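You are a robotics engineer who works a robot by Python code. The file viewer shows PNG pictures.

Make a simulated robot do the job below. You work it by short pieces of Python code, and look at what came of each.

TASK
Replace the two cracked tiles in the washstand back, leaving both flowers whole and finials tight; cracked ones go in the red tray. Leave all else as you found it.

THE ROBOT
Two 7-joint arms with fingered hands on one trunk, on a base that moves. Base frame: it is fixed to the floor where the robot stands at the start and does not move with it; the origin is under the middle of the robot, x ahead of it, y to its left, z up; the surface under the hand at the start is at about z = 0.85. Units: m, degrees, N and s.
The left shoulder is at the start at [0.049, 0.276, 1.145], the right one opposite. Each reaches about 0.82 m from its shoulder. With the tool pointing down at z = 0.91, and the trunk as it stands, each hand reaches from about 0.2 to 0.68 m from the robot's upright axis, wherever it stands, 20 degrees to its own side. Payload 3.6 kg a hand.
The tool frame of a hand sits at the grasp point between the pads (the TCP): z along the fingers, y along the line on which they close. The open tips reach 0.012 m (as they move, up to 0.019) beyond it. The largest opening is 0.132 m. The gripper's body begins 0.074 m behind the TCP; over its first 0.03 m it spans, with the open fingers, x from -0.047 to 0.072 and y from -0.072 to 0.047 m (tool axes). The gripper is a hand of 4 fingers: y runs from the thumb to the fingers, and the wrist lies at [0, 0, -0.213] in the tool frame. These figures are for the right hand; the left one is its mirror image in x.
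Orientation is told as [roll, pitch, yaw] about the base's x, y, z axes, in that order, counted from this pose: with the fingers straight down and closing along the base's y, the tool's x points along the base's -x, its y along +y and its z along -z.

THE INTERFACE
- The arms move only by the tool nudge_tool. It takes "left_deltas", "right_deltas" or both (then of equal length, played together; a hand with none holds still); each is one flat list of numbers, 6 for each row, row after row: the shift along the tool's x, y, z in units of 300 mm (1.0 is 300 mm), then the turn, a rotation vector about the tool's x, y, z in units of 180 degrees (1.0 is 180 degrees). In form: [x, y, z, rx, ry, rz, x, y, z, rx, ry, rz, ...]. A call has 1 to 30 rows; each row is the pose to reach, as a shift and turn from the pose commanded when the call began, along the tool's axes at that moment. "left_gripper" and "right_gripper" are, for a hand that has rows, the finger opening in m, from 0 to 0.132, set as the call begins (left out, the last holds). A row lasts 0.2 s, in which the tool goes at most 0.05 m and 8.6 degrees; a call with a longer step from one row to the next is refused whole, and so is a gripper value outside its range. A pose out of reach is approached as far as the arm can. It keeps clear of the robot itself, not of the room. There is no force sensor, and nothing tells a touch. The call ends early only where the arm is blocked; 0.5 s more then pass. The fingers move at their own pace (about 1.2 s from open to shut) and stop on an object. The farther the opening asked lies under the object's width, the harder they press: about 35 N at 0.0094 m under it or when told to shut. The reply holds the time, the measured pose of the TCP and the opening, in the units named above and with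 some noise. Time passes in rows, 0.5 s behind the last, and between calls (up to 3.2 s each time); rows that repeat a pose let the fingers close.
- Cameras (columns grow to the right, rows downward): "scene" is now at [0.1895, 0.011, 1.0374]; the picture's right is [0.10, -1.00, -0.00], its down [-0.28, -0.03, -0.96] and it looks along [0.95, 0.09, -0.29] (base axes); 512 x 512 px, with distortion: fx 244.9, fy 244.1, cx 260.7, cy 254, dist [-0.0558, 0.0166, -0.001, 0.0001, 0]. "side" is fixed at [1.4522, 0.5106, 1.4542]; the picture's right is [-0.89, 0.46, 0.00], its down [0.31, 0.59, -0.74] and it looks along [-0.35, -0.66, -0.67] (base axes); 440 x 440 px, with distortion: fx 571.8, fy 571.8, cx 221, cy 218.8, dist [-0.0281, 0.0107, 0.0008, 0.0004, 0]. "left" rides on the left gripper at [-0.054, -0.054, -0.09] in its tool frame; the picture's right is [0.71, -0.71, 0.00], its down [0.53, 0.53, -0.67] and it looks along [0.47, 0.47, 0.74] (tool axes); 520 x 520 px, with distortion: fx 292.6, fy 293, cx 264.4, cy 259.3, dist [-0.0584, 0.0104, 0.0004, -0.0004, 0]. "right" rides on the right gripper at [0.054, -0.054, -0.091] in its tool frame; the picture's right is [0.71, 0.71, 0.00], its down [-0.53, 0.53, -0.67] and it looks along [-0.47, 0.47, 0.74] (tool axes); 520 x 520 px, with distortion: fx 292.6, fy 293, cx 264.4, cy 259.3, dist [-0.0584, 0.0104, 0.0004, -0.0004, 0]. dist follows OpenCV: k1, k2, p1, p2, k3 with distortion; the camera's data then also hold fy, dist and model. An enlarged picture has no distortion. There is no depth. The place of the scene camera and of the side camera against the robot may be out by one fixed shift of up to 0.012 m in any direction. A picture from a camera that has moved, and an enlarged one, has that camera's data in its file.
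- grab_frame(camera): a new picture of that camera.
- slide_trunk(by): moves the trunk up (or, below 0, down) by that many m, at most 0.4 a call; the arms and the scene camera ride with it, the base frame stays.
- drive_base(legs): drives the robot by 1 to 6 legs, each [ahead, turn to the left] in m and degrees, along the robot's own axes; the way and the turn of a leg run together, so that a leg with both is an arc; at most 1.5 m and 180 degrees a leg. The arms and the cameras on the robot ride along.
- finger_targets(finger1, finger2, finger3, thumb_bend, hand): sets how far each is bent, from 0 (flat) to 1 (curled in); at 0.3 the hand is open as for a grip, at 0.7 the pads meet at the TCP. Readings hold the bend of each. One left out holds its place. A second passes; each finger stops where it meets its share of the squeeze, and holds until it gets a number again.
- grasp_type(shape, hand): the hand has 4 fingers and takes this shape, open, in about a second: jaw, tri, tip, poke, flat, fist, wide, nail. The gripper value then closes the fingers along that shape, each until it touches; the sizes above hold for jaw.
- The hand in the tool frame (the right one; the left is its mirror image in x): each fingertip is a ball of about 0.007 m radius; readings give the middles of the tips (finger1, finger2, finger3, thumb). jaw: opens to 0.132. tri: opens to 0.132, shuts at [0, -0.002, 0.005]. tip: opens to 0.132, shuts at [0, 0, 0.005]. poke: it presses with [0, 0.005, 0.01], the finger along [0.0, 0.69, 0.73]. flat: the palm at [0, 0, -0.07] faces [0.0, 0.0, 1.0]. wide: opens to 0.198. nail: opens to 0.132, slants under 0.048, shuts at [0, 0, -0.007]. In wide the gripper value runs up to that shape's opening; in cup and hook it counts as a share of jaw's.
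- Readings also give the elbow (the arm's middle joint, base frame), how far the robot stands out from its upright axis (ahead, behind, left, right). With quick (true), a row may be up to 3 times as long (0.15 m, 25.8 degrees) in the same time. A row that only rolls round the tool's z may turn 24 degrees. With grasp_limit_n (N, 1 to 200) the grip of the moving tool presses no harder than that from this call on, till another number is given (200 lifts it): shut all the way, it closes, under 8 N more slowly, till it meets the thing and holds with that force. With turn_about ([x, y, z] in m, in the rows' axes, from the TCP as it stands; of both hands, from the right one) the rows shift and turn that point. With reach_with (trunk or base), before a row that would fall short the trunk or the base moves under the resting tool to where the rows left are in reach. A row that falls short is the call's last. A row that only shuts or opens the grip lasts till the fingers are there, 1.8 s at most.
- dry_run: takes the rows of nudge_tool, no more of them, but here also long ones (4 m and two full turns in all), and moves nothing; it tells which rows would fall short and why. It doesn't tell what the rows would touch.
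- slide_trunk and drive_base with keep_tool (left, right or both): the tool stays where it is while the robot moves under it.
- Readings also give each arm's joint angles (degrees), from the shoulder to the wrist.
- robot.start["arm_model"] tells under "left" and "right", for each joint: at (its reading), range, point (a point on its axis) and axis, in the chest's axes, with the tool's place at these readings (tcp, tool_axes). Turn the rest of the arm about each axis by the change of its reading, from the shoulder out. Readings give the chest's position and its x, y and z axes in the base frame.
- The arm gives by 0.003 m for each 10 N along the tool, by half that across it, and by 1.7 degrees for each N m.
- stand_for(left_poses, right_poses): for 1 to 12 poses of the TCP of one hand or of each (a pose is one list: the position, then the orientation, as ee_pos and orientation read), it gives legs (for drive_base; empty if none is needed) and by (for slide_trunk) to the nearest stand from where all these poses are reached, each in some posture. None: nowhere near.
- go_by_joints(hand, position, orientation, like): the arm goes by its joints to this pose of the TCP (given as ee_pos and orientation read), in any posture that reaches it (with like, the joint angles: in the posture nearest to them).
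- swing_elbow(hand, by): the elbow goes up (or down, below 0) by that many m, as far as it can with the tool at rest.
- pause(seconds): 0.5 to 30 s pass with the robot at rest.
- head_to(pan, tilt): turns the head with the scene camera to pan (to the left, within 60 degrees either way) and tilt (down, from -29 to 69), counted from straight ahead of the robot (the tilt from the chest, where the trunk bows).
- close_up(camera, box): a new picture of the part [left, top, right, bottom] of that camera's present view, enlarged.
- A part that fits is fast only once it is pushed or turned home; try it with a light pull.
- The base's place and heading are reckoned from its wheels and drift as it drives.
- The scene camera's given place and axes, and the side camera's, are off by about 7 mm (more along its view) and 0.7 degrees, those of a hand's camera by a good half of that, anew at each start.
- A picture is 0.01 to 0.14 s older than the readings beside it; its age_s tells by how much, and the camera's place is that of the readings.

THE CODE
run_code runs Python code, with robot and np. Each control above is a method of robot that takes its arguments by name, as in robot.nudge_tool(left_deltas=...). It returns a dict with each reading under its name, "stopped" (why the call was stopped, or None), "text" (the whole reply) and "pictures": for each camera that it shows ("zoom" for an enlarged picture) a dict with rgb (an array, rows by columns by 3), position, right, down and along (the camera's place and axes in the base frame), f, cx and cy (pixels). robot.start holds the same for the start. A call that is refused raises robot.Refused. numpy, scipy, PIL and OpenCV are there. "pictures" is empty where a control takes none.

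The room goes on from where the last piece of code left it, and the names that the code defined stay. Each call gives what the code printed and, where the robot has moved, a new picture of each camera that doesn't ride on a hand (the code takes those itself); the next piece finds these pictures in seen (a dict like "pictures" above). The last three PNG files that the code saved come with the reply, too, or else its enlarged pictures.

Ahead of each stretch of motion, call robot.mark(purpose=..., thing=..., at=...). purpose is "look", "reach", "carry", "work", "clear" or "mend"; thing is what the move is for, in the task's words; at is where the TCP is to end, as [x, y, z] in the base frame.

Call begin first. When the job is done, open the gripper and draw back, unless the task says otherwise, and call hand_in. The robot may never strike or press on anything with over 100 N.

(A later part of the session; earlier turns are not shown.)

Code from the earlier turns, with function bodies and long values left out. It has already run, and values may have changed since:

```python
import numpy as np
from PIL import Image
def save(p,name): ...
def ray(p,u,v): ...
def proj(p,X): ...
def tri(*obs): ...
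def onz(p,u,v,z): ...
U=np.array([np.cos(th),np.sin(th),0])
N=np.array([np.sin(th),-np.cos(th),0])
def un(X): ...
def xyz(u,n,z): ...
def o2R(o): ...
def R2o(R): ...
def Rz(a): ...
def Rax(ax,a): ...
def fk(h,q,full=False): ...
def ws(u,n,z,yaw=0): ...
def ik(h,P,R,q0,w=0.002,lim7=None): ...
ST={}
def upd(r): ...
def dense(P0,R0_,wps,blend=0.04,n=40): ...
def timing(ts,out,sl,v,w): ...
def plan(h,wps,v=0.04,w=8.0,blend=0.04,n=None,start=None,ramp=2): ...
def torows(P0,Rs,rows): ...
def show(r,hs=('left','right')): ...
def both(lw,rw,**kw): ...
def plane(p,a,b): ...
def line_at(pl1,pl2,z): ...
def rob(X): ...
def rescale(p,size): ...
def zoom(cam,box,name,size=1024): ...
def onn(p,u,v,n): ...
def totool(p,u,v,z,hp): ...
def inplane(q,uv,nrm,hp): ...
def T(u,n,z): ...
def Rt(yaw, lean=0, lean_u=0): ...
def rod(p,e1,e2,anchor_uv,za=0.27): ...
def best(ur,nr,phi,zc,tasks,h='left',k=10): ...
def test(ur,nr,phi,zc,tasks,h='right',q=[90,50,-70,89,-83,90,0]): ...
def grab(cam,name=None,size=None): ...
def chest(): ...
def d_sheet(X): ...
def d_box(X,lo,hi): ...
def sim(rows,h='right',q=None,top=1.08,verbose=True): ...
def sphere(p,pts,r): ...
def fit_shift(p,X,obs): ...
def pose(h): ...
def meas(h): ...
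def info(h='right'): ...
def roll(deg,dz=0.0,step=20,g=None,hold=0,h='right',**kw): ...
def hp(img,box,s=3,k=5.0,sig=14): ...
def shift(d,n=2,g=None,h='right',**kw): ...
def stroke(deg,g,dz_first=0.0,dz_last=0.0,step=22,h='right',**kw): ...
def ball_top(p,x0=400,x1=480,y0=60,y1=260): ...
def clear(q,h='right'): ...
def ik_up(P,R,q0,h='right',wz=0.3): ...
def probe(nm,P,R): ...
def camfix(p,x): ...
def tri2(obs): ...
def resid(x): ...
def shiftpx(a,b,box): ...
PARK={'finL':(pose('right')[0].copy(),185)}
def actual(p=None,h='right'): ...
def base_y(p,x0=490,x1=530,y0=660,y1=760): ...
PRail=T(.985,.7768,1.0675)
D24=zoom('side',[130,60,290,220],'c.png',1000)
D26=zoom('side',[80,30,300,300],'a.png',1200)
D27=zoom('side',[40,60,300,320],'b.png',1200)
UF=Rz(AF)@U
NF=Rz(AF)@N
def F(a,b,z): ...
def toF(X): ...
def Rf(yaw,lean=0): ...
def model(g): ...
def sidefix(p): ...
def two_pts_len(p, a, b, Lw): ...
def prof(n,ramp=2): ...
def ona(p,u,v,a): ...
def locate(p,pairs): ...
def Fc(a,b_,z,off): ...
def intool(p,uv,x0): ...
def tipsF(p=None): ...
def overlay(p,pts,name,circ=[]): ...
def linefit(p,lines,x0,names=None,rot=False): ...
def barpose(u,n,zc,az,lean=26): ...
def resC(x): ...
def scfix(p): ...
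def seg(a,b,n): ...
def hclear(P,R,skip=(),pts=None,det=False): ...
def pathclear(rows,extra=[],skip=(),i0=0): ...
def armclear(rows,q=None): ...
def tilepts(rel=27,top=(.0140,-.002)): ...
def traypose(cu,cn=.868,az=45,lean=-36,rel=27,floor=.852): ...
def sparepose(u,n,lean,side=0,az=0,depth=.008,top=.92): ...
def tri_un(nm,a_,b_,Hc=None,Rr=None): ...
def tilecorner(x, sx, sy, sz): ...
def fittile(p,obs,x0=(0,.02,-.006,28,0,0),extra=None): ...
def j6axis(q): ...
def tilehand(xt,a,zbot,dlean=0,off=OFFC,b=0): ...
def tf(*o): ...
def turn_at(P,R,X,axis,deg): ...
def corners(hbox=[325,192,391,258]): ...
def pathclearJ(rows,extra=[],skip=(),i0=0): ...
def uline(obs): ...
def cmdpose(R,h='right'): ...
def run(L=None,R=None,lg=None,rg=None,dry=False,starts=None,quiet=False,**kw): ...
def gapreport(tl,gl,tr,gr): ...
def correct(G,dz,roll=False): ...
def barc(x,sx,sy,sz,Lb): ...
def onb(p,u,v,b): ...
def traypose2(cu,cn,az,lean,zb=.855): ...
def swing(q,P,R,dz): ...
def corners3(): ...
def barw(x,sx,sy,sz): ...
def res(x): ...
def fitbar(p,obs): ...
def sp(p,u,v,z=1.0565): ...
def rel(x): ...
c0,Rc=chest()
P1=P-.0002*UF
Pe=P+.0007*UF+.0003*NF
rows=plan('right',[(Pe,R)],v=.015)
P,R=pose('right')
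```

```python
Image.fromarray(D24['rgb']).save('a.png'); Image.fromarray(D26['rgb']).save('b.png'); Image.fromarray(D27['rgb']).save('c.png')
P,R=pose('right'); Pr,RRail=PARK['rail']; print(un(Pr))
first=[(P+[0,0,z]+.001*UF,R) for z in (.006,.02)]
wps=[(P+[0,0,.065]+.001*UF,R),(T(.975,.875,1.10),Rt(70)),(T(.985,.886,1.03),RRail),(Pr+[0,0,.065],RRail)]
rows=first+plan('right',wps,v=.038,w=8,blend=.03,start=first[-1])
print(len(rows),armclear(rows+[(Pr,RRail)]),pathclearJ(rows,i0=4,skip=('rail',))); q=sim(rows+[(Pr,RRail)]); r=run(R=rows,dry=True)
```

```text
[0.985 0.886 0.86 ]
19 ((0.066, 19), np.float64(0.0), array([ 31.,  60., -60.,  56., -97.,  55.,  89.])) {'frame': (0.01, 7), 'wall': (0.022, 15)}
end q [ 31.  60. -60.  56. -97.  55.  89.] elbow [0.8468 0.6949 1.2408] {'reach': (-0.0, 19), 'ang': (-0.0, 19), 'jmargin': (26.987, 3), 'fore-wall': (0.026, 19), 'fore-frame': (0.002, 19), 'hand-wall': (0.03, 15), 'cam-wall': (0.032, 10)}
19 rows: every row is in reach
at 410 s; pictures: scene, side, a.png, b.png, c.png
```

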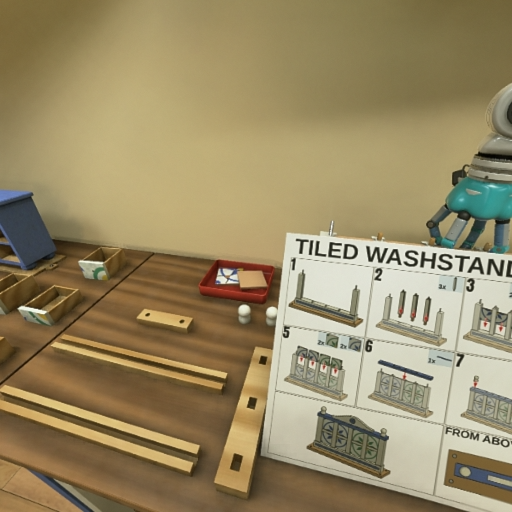

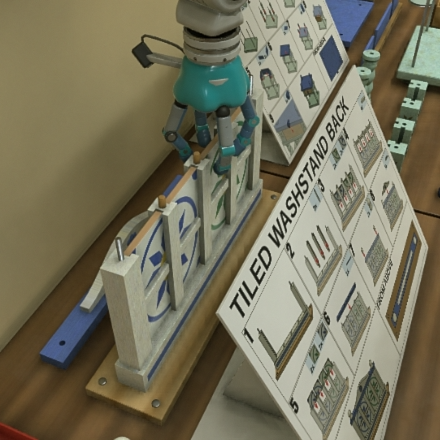

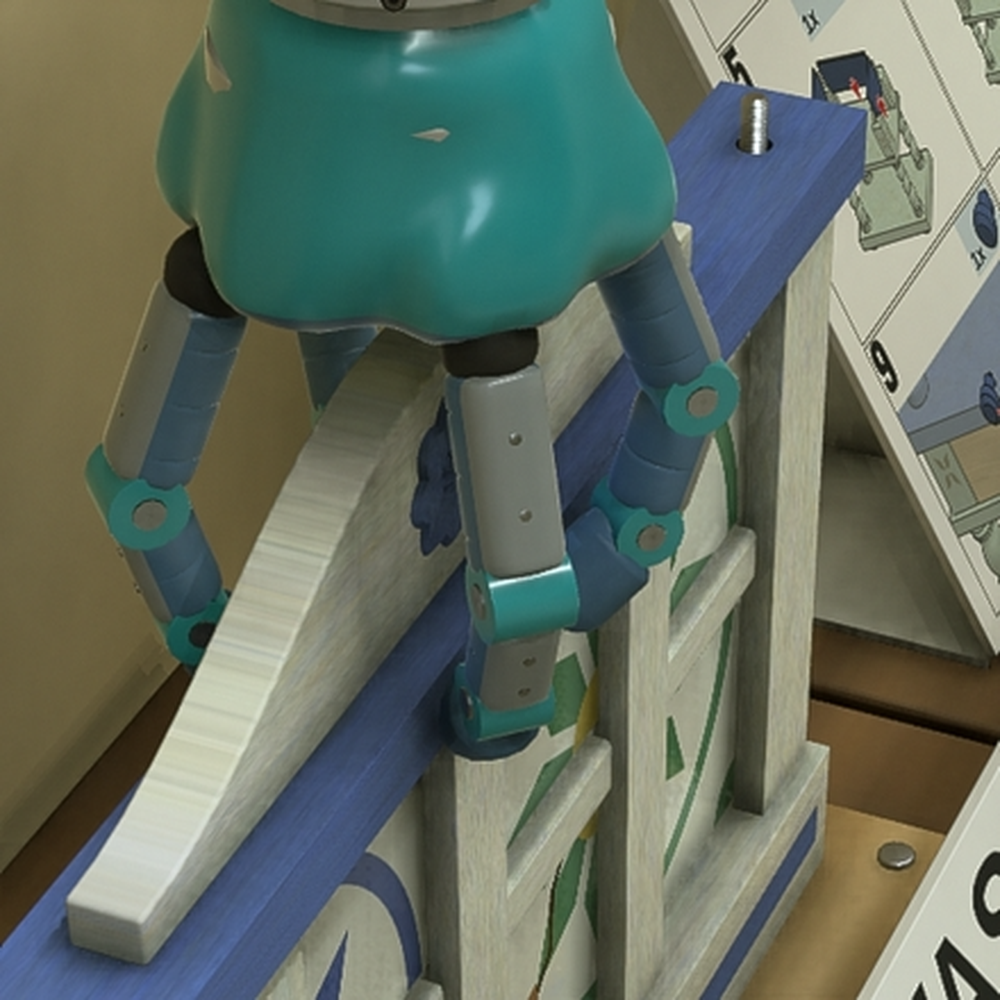

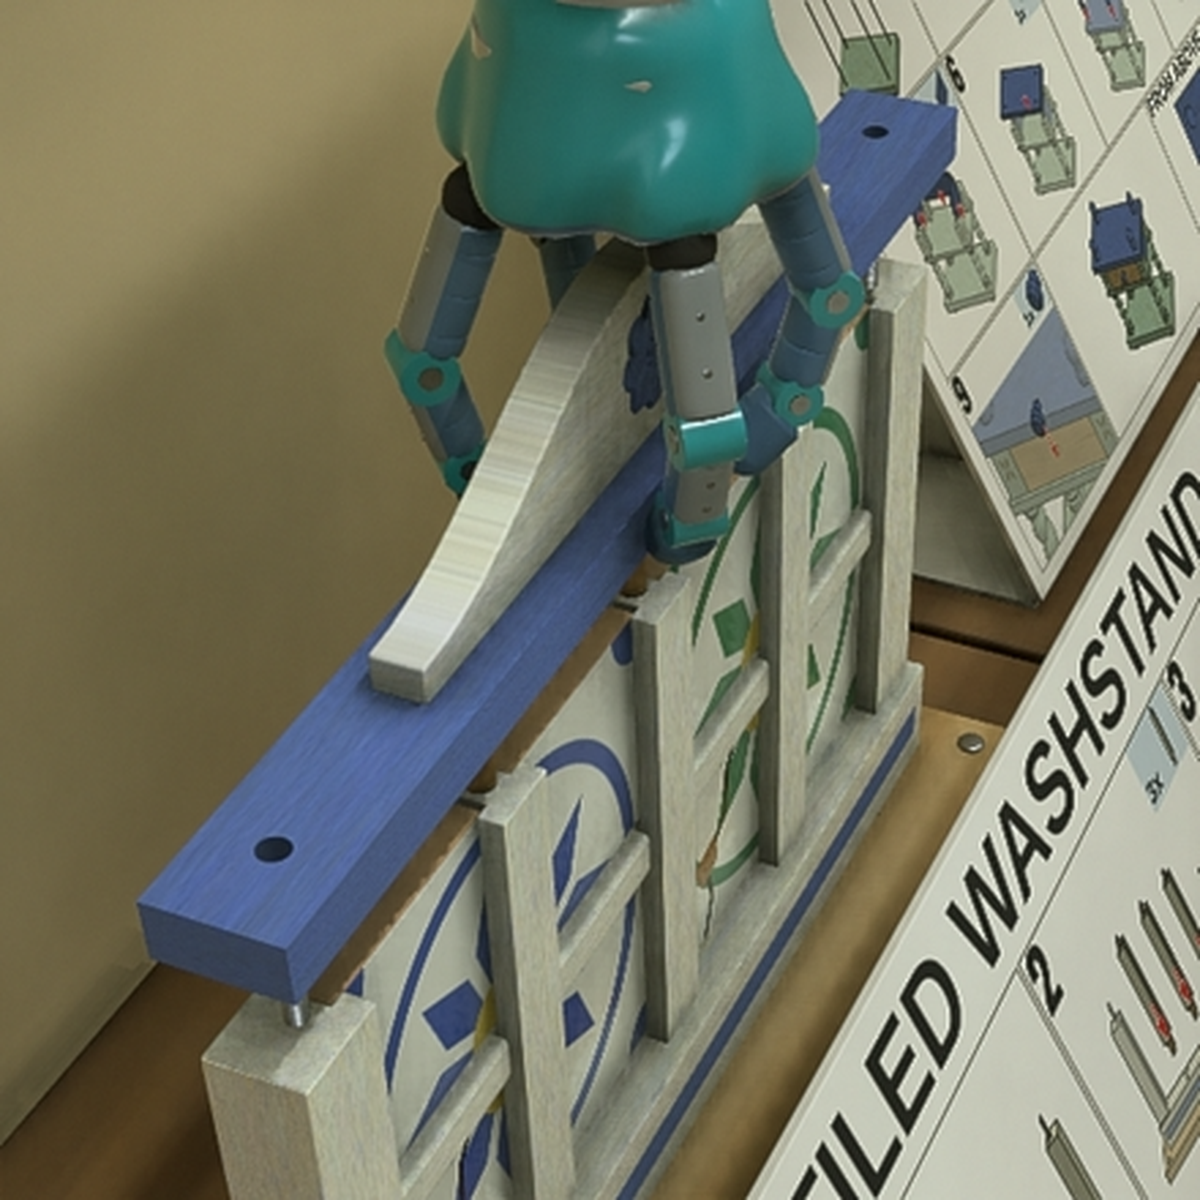

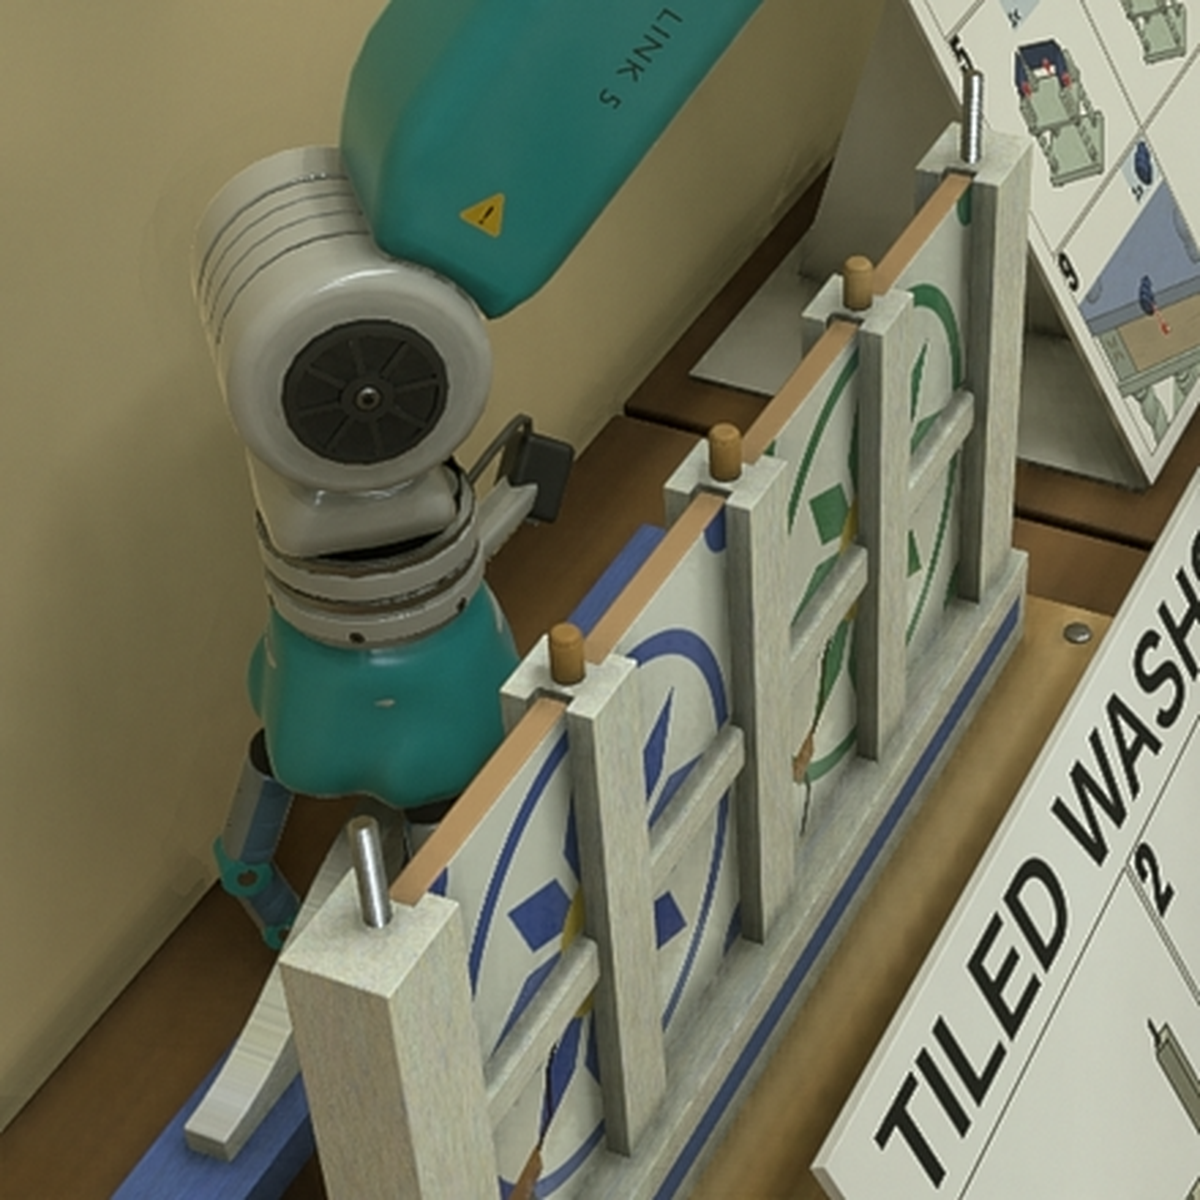

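```python
qh=sim(rows,verbose=False); Phv=rows[-1][0]
def foreclear(q):
    pts=fk('right',q,True)[2]@Rc.T+c0; el,wr=pts[3],pts[5]
    S=[el+(wr-el)*t for t in np.linspace(0,1,21)]
    return round(min(min(d_box(X,[.79,.765,.85],[1.168,.79,1.056]),d_box(X,[.895,.772,.85],[1.075,.782,1.069]),d_box(X,[.815,.772,.85],[.825,.78,1.084])) for X in S)-.048,3)
c0,Rc=chest()
for dz in (0,.015,.03,.045):
    q2=swing(qh,Phv,RRail,dz); q3=ik('right',Rc.T@(Pr-c0),Rc.T@RRail,q2)[0]; print(dz,np.round(q2),np.round(q3),foreclear(q2),foreclear(q3),clear(q3))
```

```text
0 [ 32.  70. -59.  71. -96.  60.  95.] [ 31.  60. -60.  56. -97.  55.  89.] 0.071 0.024 (np.float64(0.066), array([0.85, 0.69, 1.24]))
0.015 [ 38.  72. -69.  71. -91.  56.  95.] [ 35.  62. -70.  57. -90.  51.  89.] 0.073 0.028 (np.float64(0.08), array([0.85, 0.7 , 1.25]))
0.03 [ 44.  73. -80.  71. -85.  51.  95.] [ 40.  63. -80.  57. -84.  48.  89.] 0.075 0.031 (np.float64(0.092), array([0.86, 0.71, 1.27]))
0.045 [ 50.  73. -91.  71. -79.  47.  94.] [ 45.  63. -90.  57. -76.  43.  88.] 0.076 0.035 (np.float64(0.102), array([0.87, 0.72, 1.28]))
at 410 s; pictures: none, as the robot has not moved
```

```python
run(R=rows[:4],quiet=True); print(toF(pose('right')[0]))
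robot.mark(purpose='reach',thing='top rail',at=[float(x) for x in Pr])
run(R=rows[4:],rg=.072,quiet=True,grasp_limit_n=200); info(); print(foreclear(ST['right_joint angles']))
A36=grab('right','a.png',1040); D36c=zoom('side',[30,60,300,330],'b.png',1200)
```

```text
[-0.0396  0.0047  1.1036]
 cmd [0.985 0.886 0.925] meas-cmd [0.0004 0.0001 0.0001] cam in cmd tool [ 0.0519 -0.0523 -0.0887] along [-0.4742  0.4687  0.7453] right [0.7046 0.7096 0.002 ]
 tips [[0.0419, 0.0003, 0.0049], [0.0001, 0.0413, 0.0054], [-0.0419, 0.0004, 0.0043], [-0.0002, -0.0418, 0.0055]] open 0.0719 j [32.5, 70.0, -59.6, 70.4, -95.8, 59.5, 95.2]
0.07
at 414 s; pictures: scene, side, a.png, b.png
```

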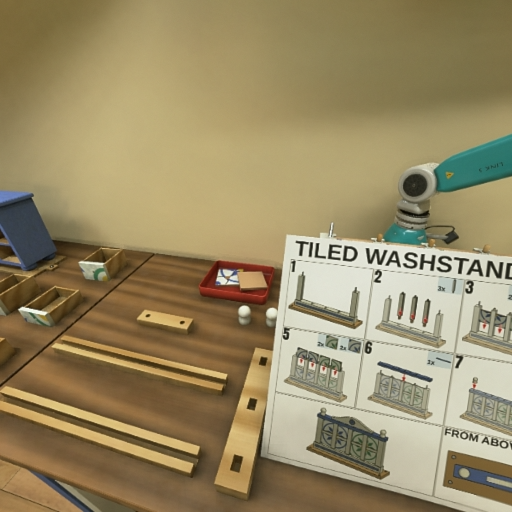

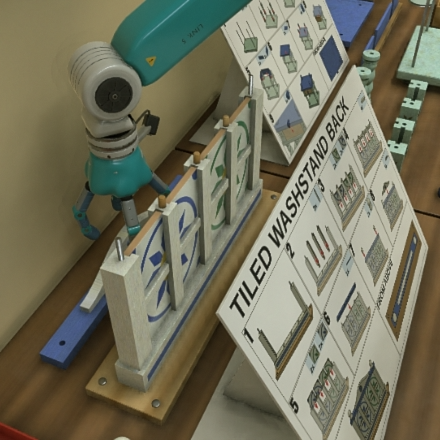

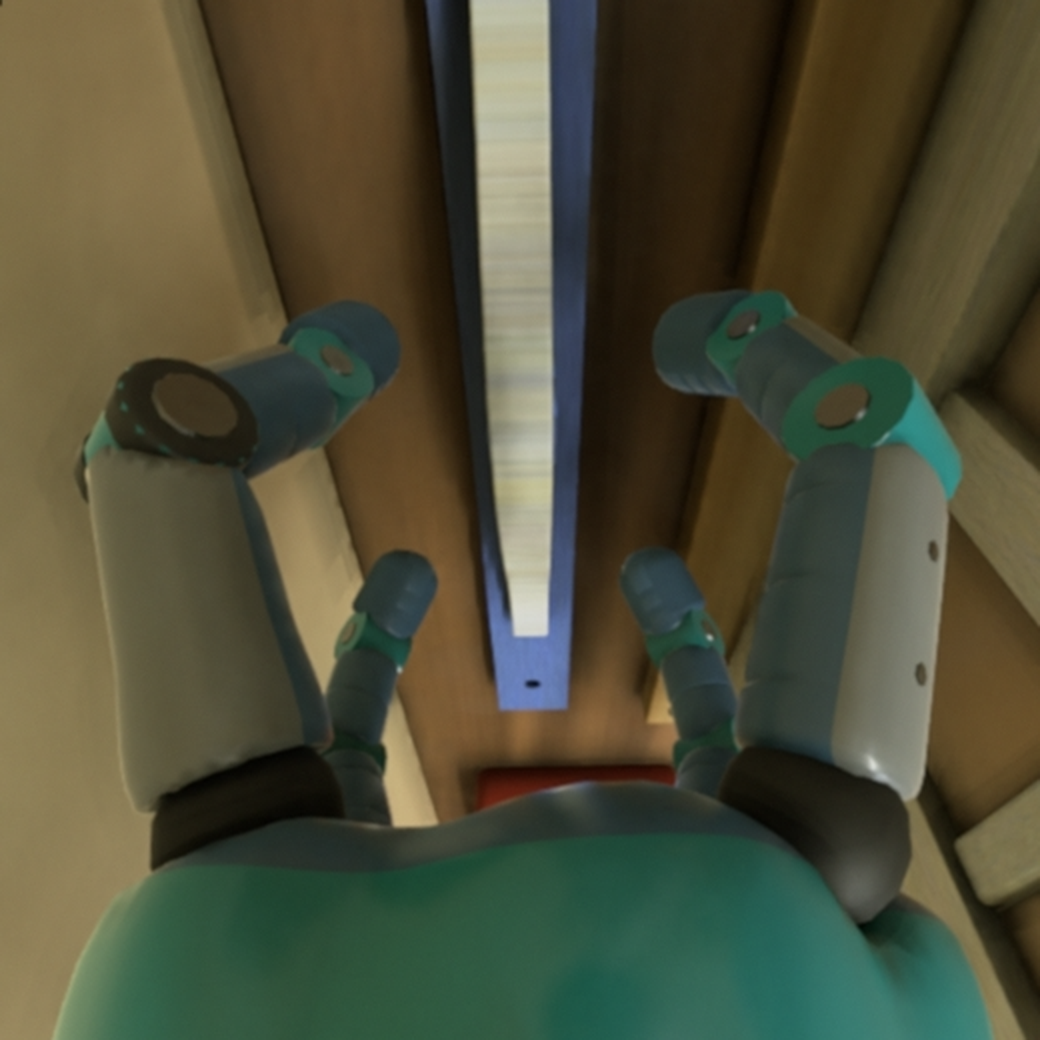

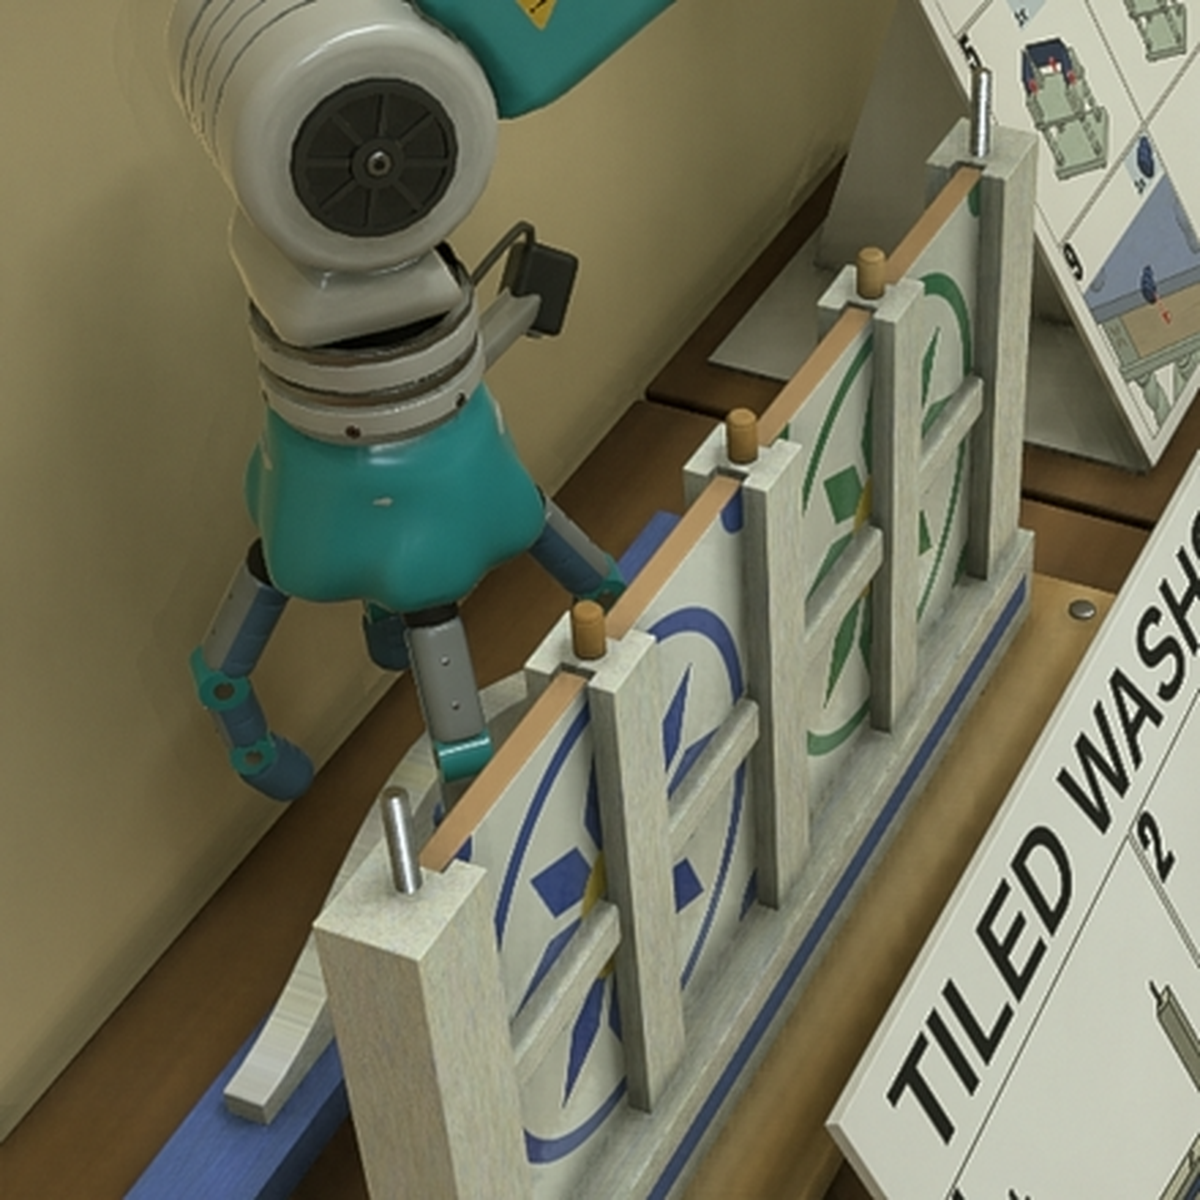

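```python
Pa,Ra=actual(A36)
pts={k:un(onz(A36,*uv,.864)) for k,uv in dict(l0=(426,0),r0=(598,0),l1=(499,709),r1=(567,709),hole=(533,684)).items()}
for k in pts: print(k,pts[k])
m0=(pts['l0']+pts['r0'])/2; m1=(pts['l1']+pts['r1'])/2; sl=(m1[1]-m0[1])/(m1[0]-m0[0])
print('slope deg',np.degrees(sl),'centre u',pts['hole'][0]-.1664,'n at .985',m0[1]+sl*(.985-m0[0]),'TCP',un(Pa))
d=Ra@np.array([-1,1,0]); print('hand slope',np.degrees((d@N)/(d@U)))
print('frame slope',np.degrees((UF@N)/(UF@U)))
```

```text
l0 [0.9083 0.906  0.864 ]
r0 [0.9089 0.8723 0.864 ]
l1 [1.1691 0.9042 0.864 ]
r1 [1.1694 0.8711 0.864 ]
hole [1.1472 0.8874 0.864 ]
slope deg -0.33417915024684175 centre u 0.9807704311806295 n at .985 0.8887179421071678 TCP [0.9877 0.8863 0.9233]
hand slope 0.5720837896236122
frame slope 0.6000219334163314
at 414 s; pictures: none, as the robot has not moved
```

```python
S6=zoom('side',[30,290,110,370],'a.png',800)
```

```text
at 414 s; pictures: a.png
```

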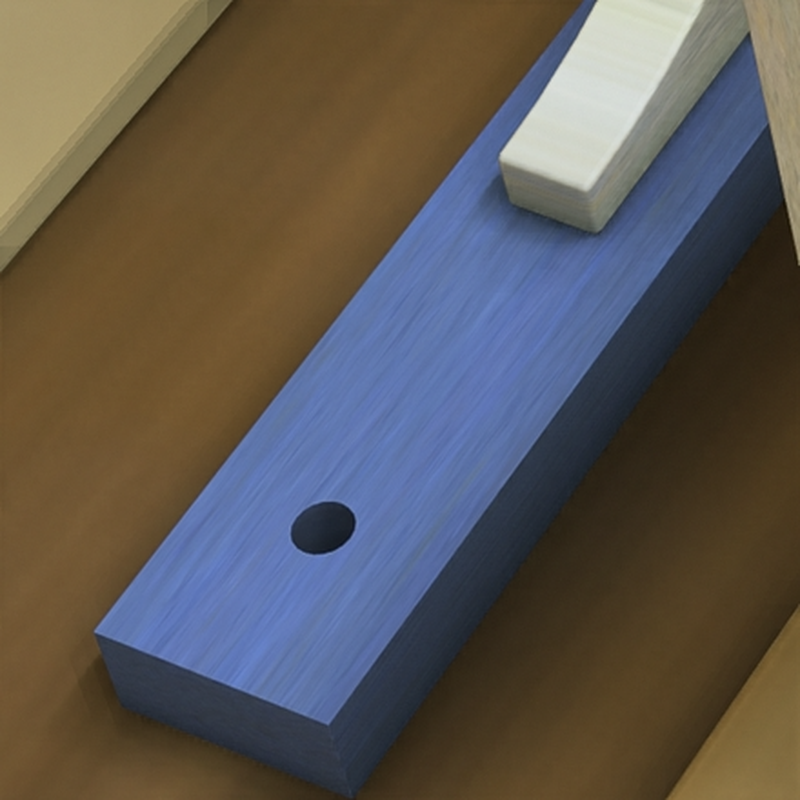

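```python
S6s=sidefix(S6)
for z in (.864,.865): print(z,[un(onz(S6s,*uv,z)).round(4).tolist() for uv in [(323,527),(94,632),(331,724),(768,126),(585,0)]])
print(un(onz(S6s,121,708,.848)),un(onz(S6s,354,797,.848)))
X,e=tri((S6s,323,527),(A36,533,684)); print(un(X),e)
```

```text
0.864 [[1.1508, 0.8885, 0.864], [1.1744, 0.9053, 0.864], [1.1742, 0.8713, 0.864], [1.0749, 0.8713, 0.864], [1.0657, 0.9053, 0.864]]
0.865 [[1.1514, 0.8879, 0.865], [1.1749, 0.9047, 0.865], [1.1747, 0.8707, 0.865], [1.0756, 0.8707, 0.865], [1.0664, 0.9047, 0.865]]
[1.1745 0.9054 0.848 ] [1.174  0.8717 0.848 ]
[1.1501 0.8883 0.8627] [0.0009, 0.0009]
at 414 s; pictures: none, as the robot has not moved
```

```python
Pr2=T(.9835,.888,.8617); RR2=Rt(45.1)
rows=plan('right',[(Pr2+[0,0,.03],RR2),(Pr2,RR2)],v=.02,blend=.01)
run(R=rows,quiet=True); print(foreclear(ST['right_joint angles'])); info()
A37b=grab('right','a.png',1040); D37b=zoom('side',[30,60,300,330],'b.png',1200)
```

```text
0.025
 cmd [0.9835 0.888  0.8617] meas-cmd [-0.0014  0.0008  0.0009] cam in cmd tool [ 0.0548 -0.0544 -0.0903] along [-0.4737  0.4714  0.7439] right [ 0.7052  0.709  -0.0003]
 tips [[0.0429, -0.0001, 0.0056], [0.0001, 0.0413, 0.0054], [-0.0419, 0.0004, 0.0043], [-0.0002, -0.0418, 0.0055]] open 0.0719 j [31.5, 60.4, -60.7, 56.0, -96.0, 54.9, 87.4]
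at 416 s; pictures: scene, side, a.png, b.png
```

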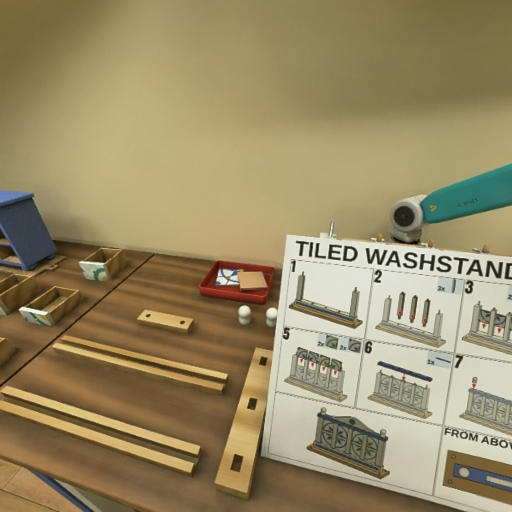

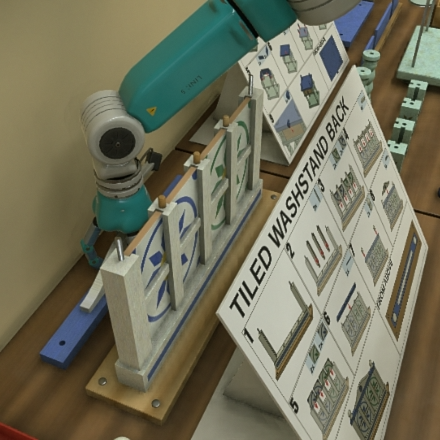

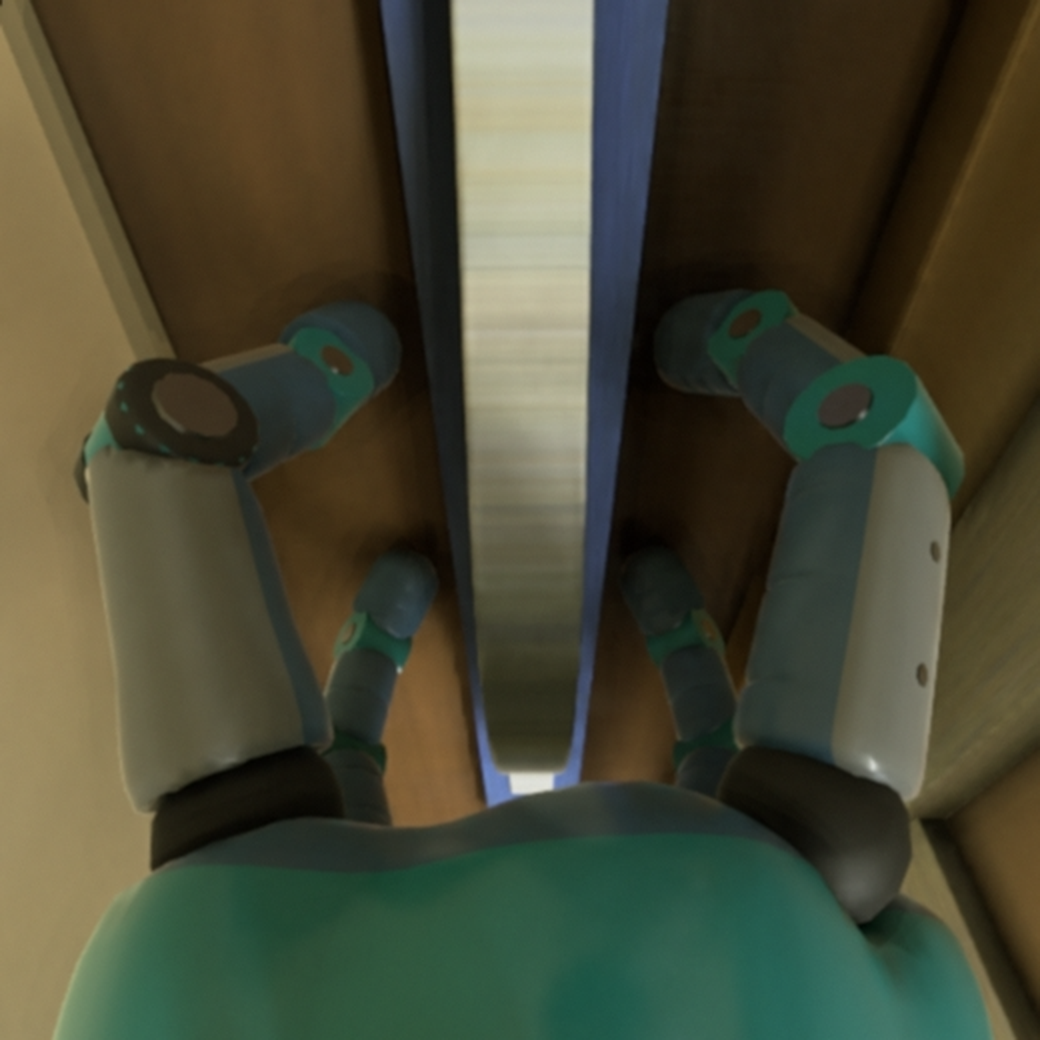

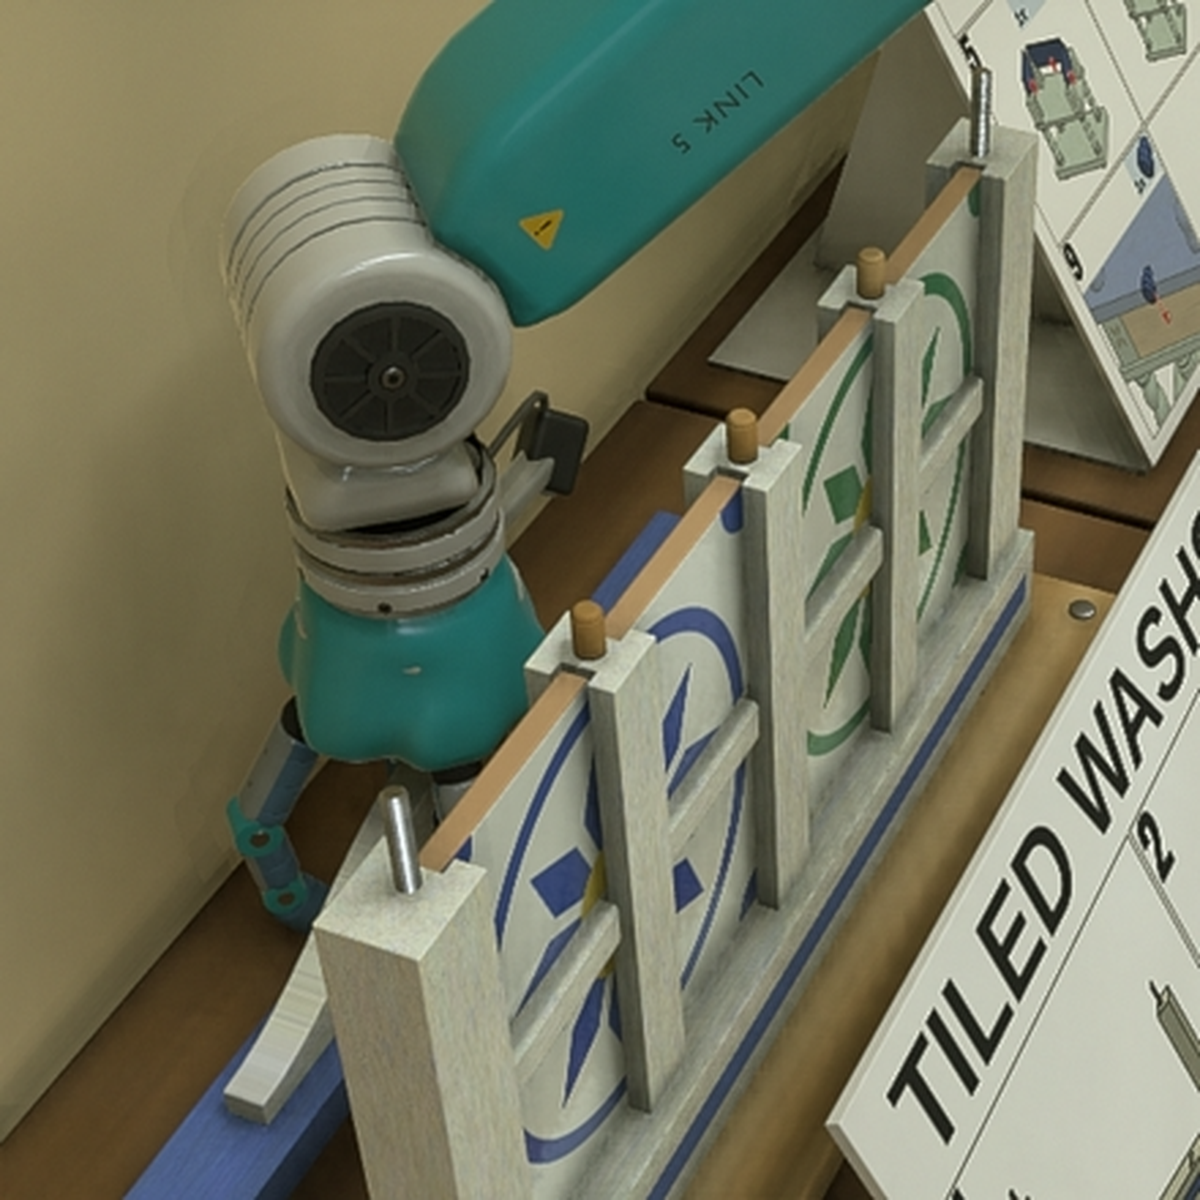

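```python
def pegpics():
    S=[zoom('side',b,None,600) for b in ([90,215,150,275],[135,180,195,240],[170,135,230,195],[198,100,258,160],[222,60,282,120])]
    Image.fromarray(np.concatenate([np.concatenate([S[1]['rgb'],S[2]['rgb']],1),np.concatenate([S[3]['rgb'],S[4]['rgb']],1)],0)).save('a.png'); return S
SS=pegpics()
```

```text
at 416 s; pictures: a.png
```

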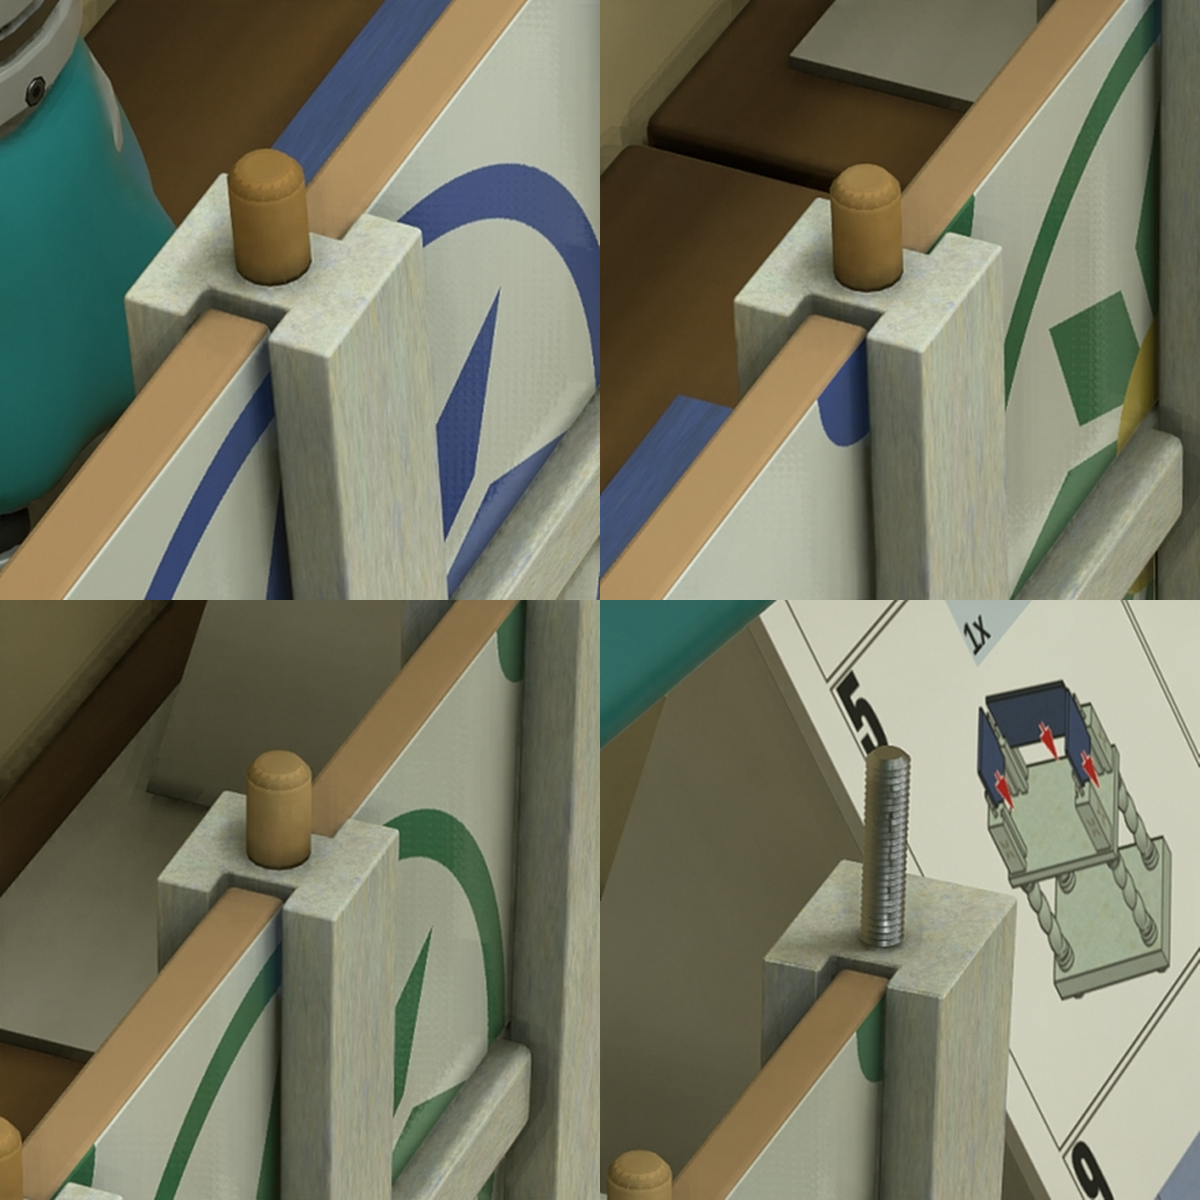

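```python
m=[(sp(SS[1],343,241)+sp(SS[1],287,308))/2,(sp(SS[2],285,312)+sp(SS[2],330,254))/2,(sp(SS[3],297,286)+sp(SS[3],333,238))/2]
off=[rel(x)-np.array([a0,0]) for x,a0 in zip(m,(83.1,0,-83.1))]; print(np.round(off,1))
if np.abs(off).max()<1.0:
    P,R=pose('right')
    run(R=[(P,R)],rg=0.0,quiet=True,grasp_limit_n=200); info()
    robot.mark(purpose='carry',thing='top rail',at=[float(x) for x in PRail])
    run(R=[(P+[0,0,z],R) for z in (0,.004,.014,.026,.032)],quiet=True); info()
    A38=grab('right','a.png',1040); D38b=zoom('side',[30,60,300,330],'b.png',1200)
```

```text
[[ 0.4  0.3]
 [ 0.5 -0.1]
 [ 0.4 -0.4]]
 cmd [0.9835 0.888  0.8617] meas-cmd [-0.0014  0.0008  0.0004] cam in cmd tool [ 0.0548 -0.0544 -0.0898] along [-0.4736  0.4716  0.7439] right [ 0.7054  0.7089 -0.0004]
 tips [[0.0307, -0.0002, 0.0042], [0.0005, 0.0311, 0.0036], [-0.0284, 0.0008, 0.0039], [0.0005, -0.0284, 0.0043]] open 0.0486 j [31.5, 60.4, -60.7, 56.1, -96.1, 54.8, 87.5]
 cmd [0.9835 0.888  0.8937] meas-cmd [-0.0005 -0.0004  0.    ] cam in cmd tool [ 0.0545 -0.0527 -0.0889] along [-0.4753  0.4691  0.7443] right [0.7056 0.7087 0.0039]
 tips [[0.0298, -0.0001, 0.0029], [0.0009, 0.0306, 0.0043], [-0.0274, 0.0003, 0.0043], [-0.0007, -0.0279, 0.0038]] open 0.0488 j [31.7, 65.6, -60.3, 64.0, -96.3, 56.9, 91.5]
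at 419 s; pictures: scene, side, a.png, b.png
```

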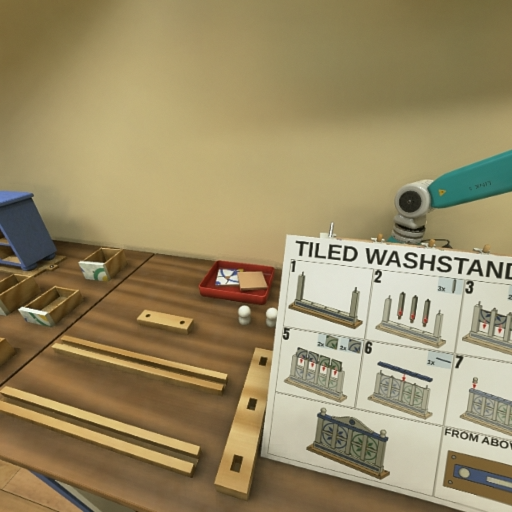

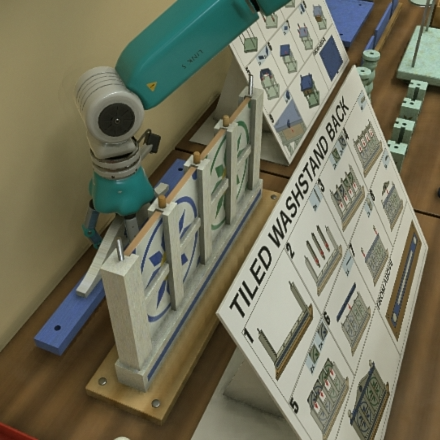

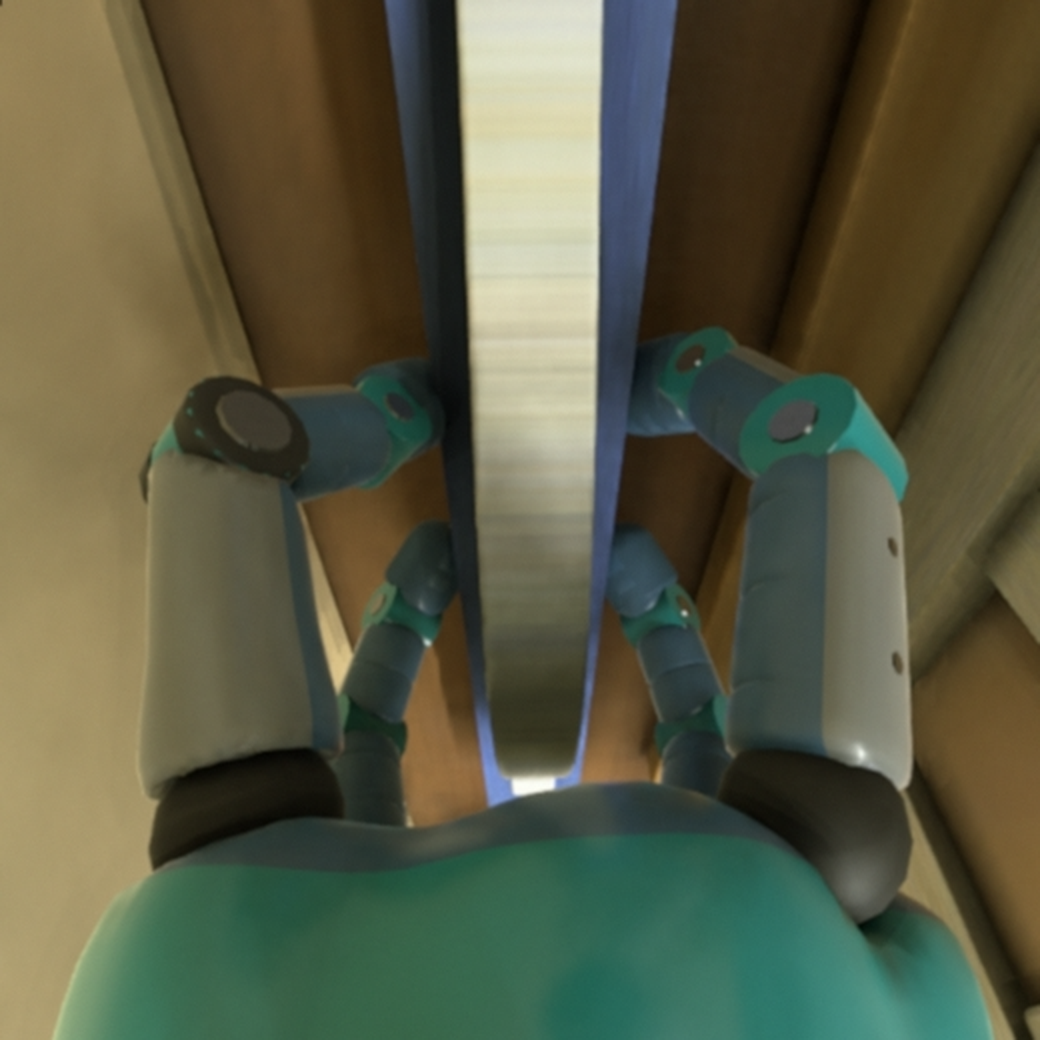

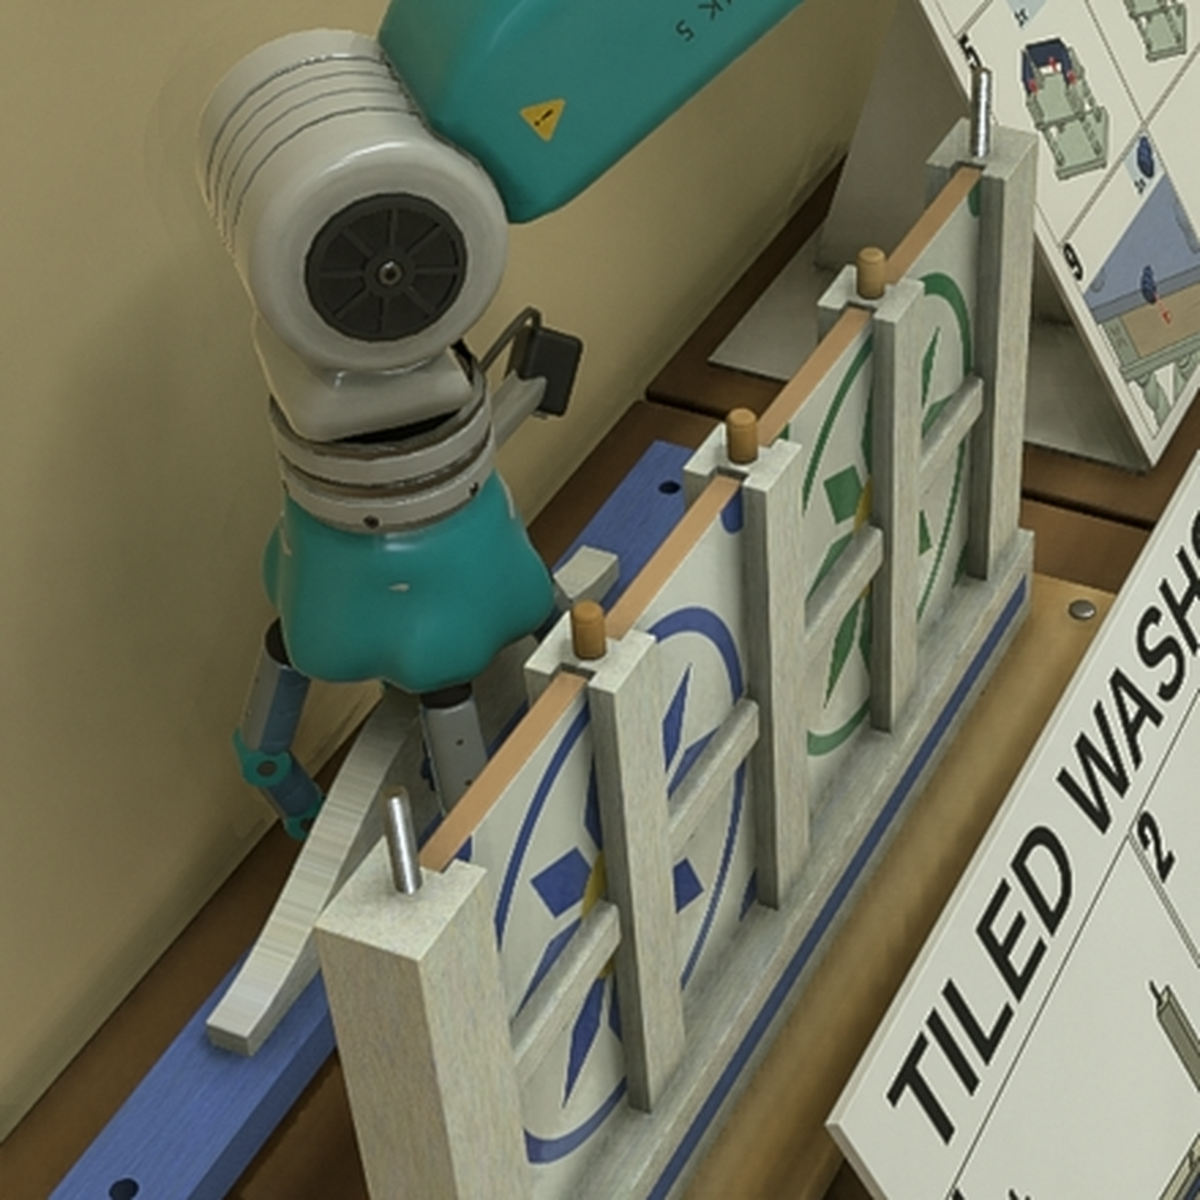

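```python
P,R=pose('right')
Ph=T(.985,.7772,1.106)
wps=[(T(.984,.886,1.135),R),(Ph+[0,0,.03],RRail),(Ph+[0,0,.003],RRail)]
rows=plan('right',wps,v=.032,blend=.03)+[(Ph,RRail)]
print(len(rows),[un(p_).round(3).tolist() for p_,_ in rows[6:]]); sim(rows)
r=run(R=rows,dry=True)
def railpics():
    L_=zoom('side',[70,190,170,290],None,800); R_=zoom('side',[200,20,300,120],None,800)
    Image.fromarray(np.concatenate([L_['rgb'],R_['rgb']],1)).save('s.png')
    Hl=zoom('scene',[295,175,380,260],None,850); Hr=zoom('scene',[427,180,512,265],None,850)
    Image.fromarray(np.concatenate([Hl['rgb'],Hr['rgb']],1)).save('h.png')
    return sidefix(L_),sidefix(R_),scfix(Hl),scfix(Hr)
if 'every row is in reach' in r:
    run(R=rows,quiet=True); info(); RP=railpics()
```

```text
15 [[0.984, 0.887, 1.073], [0.984, 0.886, 1.103], [0.984, 0.876, 1.13], [0.984, 0.847, 1.135], [0.985, 0.817, 1.136], [0.985, 0.788, 1.134], [0.985, 0.777, 1.119], [0.985, 0.777, 1.109], [0.985, 0.777, 1.106]]
end q [ 34. 100. -54. 117. -89.  67. 119.] elbow [0.7402 0.6716 1.4317] {'reach': (-0.0, 14), 'ang': (-0.0, 14), 'jmargin': (26.293, 12), 'fore-wall': (0.024, 0), 'fore-frame': (0.034, 0), 'hand-wall': (0.028, 0)}
15 rows: every row is in reach
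 cmd [0.985  0.7772 1.106 ] meas-cmd [-0.0019 -0.0011 -0.0018] cam in cmd tool [ 0.0539 -0.0526 -0.088 ] along [-0.4737  0.4701  0.7447] right [0.7082 0.7059 0.0047]
 tips [[0.0298, -0.0001, 0.0029], [0.0009, 0.0306, 0.0043], [-0.0274, 0.0003, 0.0043], [-0.0007, -0.0279, 0.0038]] open 0.0482 j [32.7, 100.6, -52.1, 117.8, -89.2, 66.6, 119.0]
at 422 s; pictures: scene, side, s.png, h.png
```

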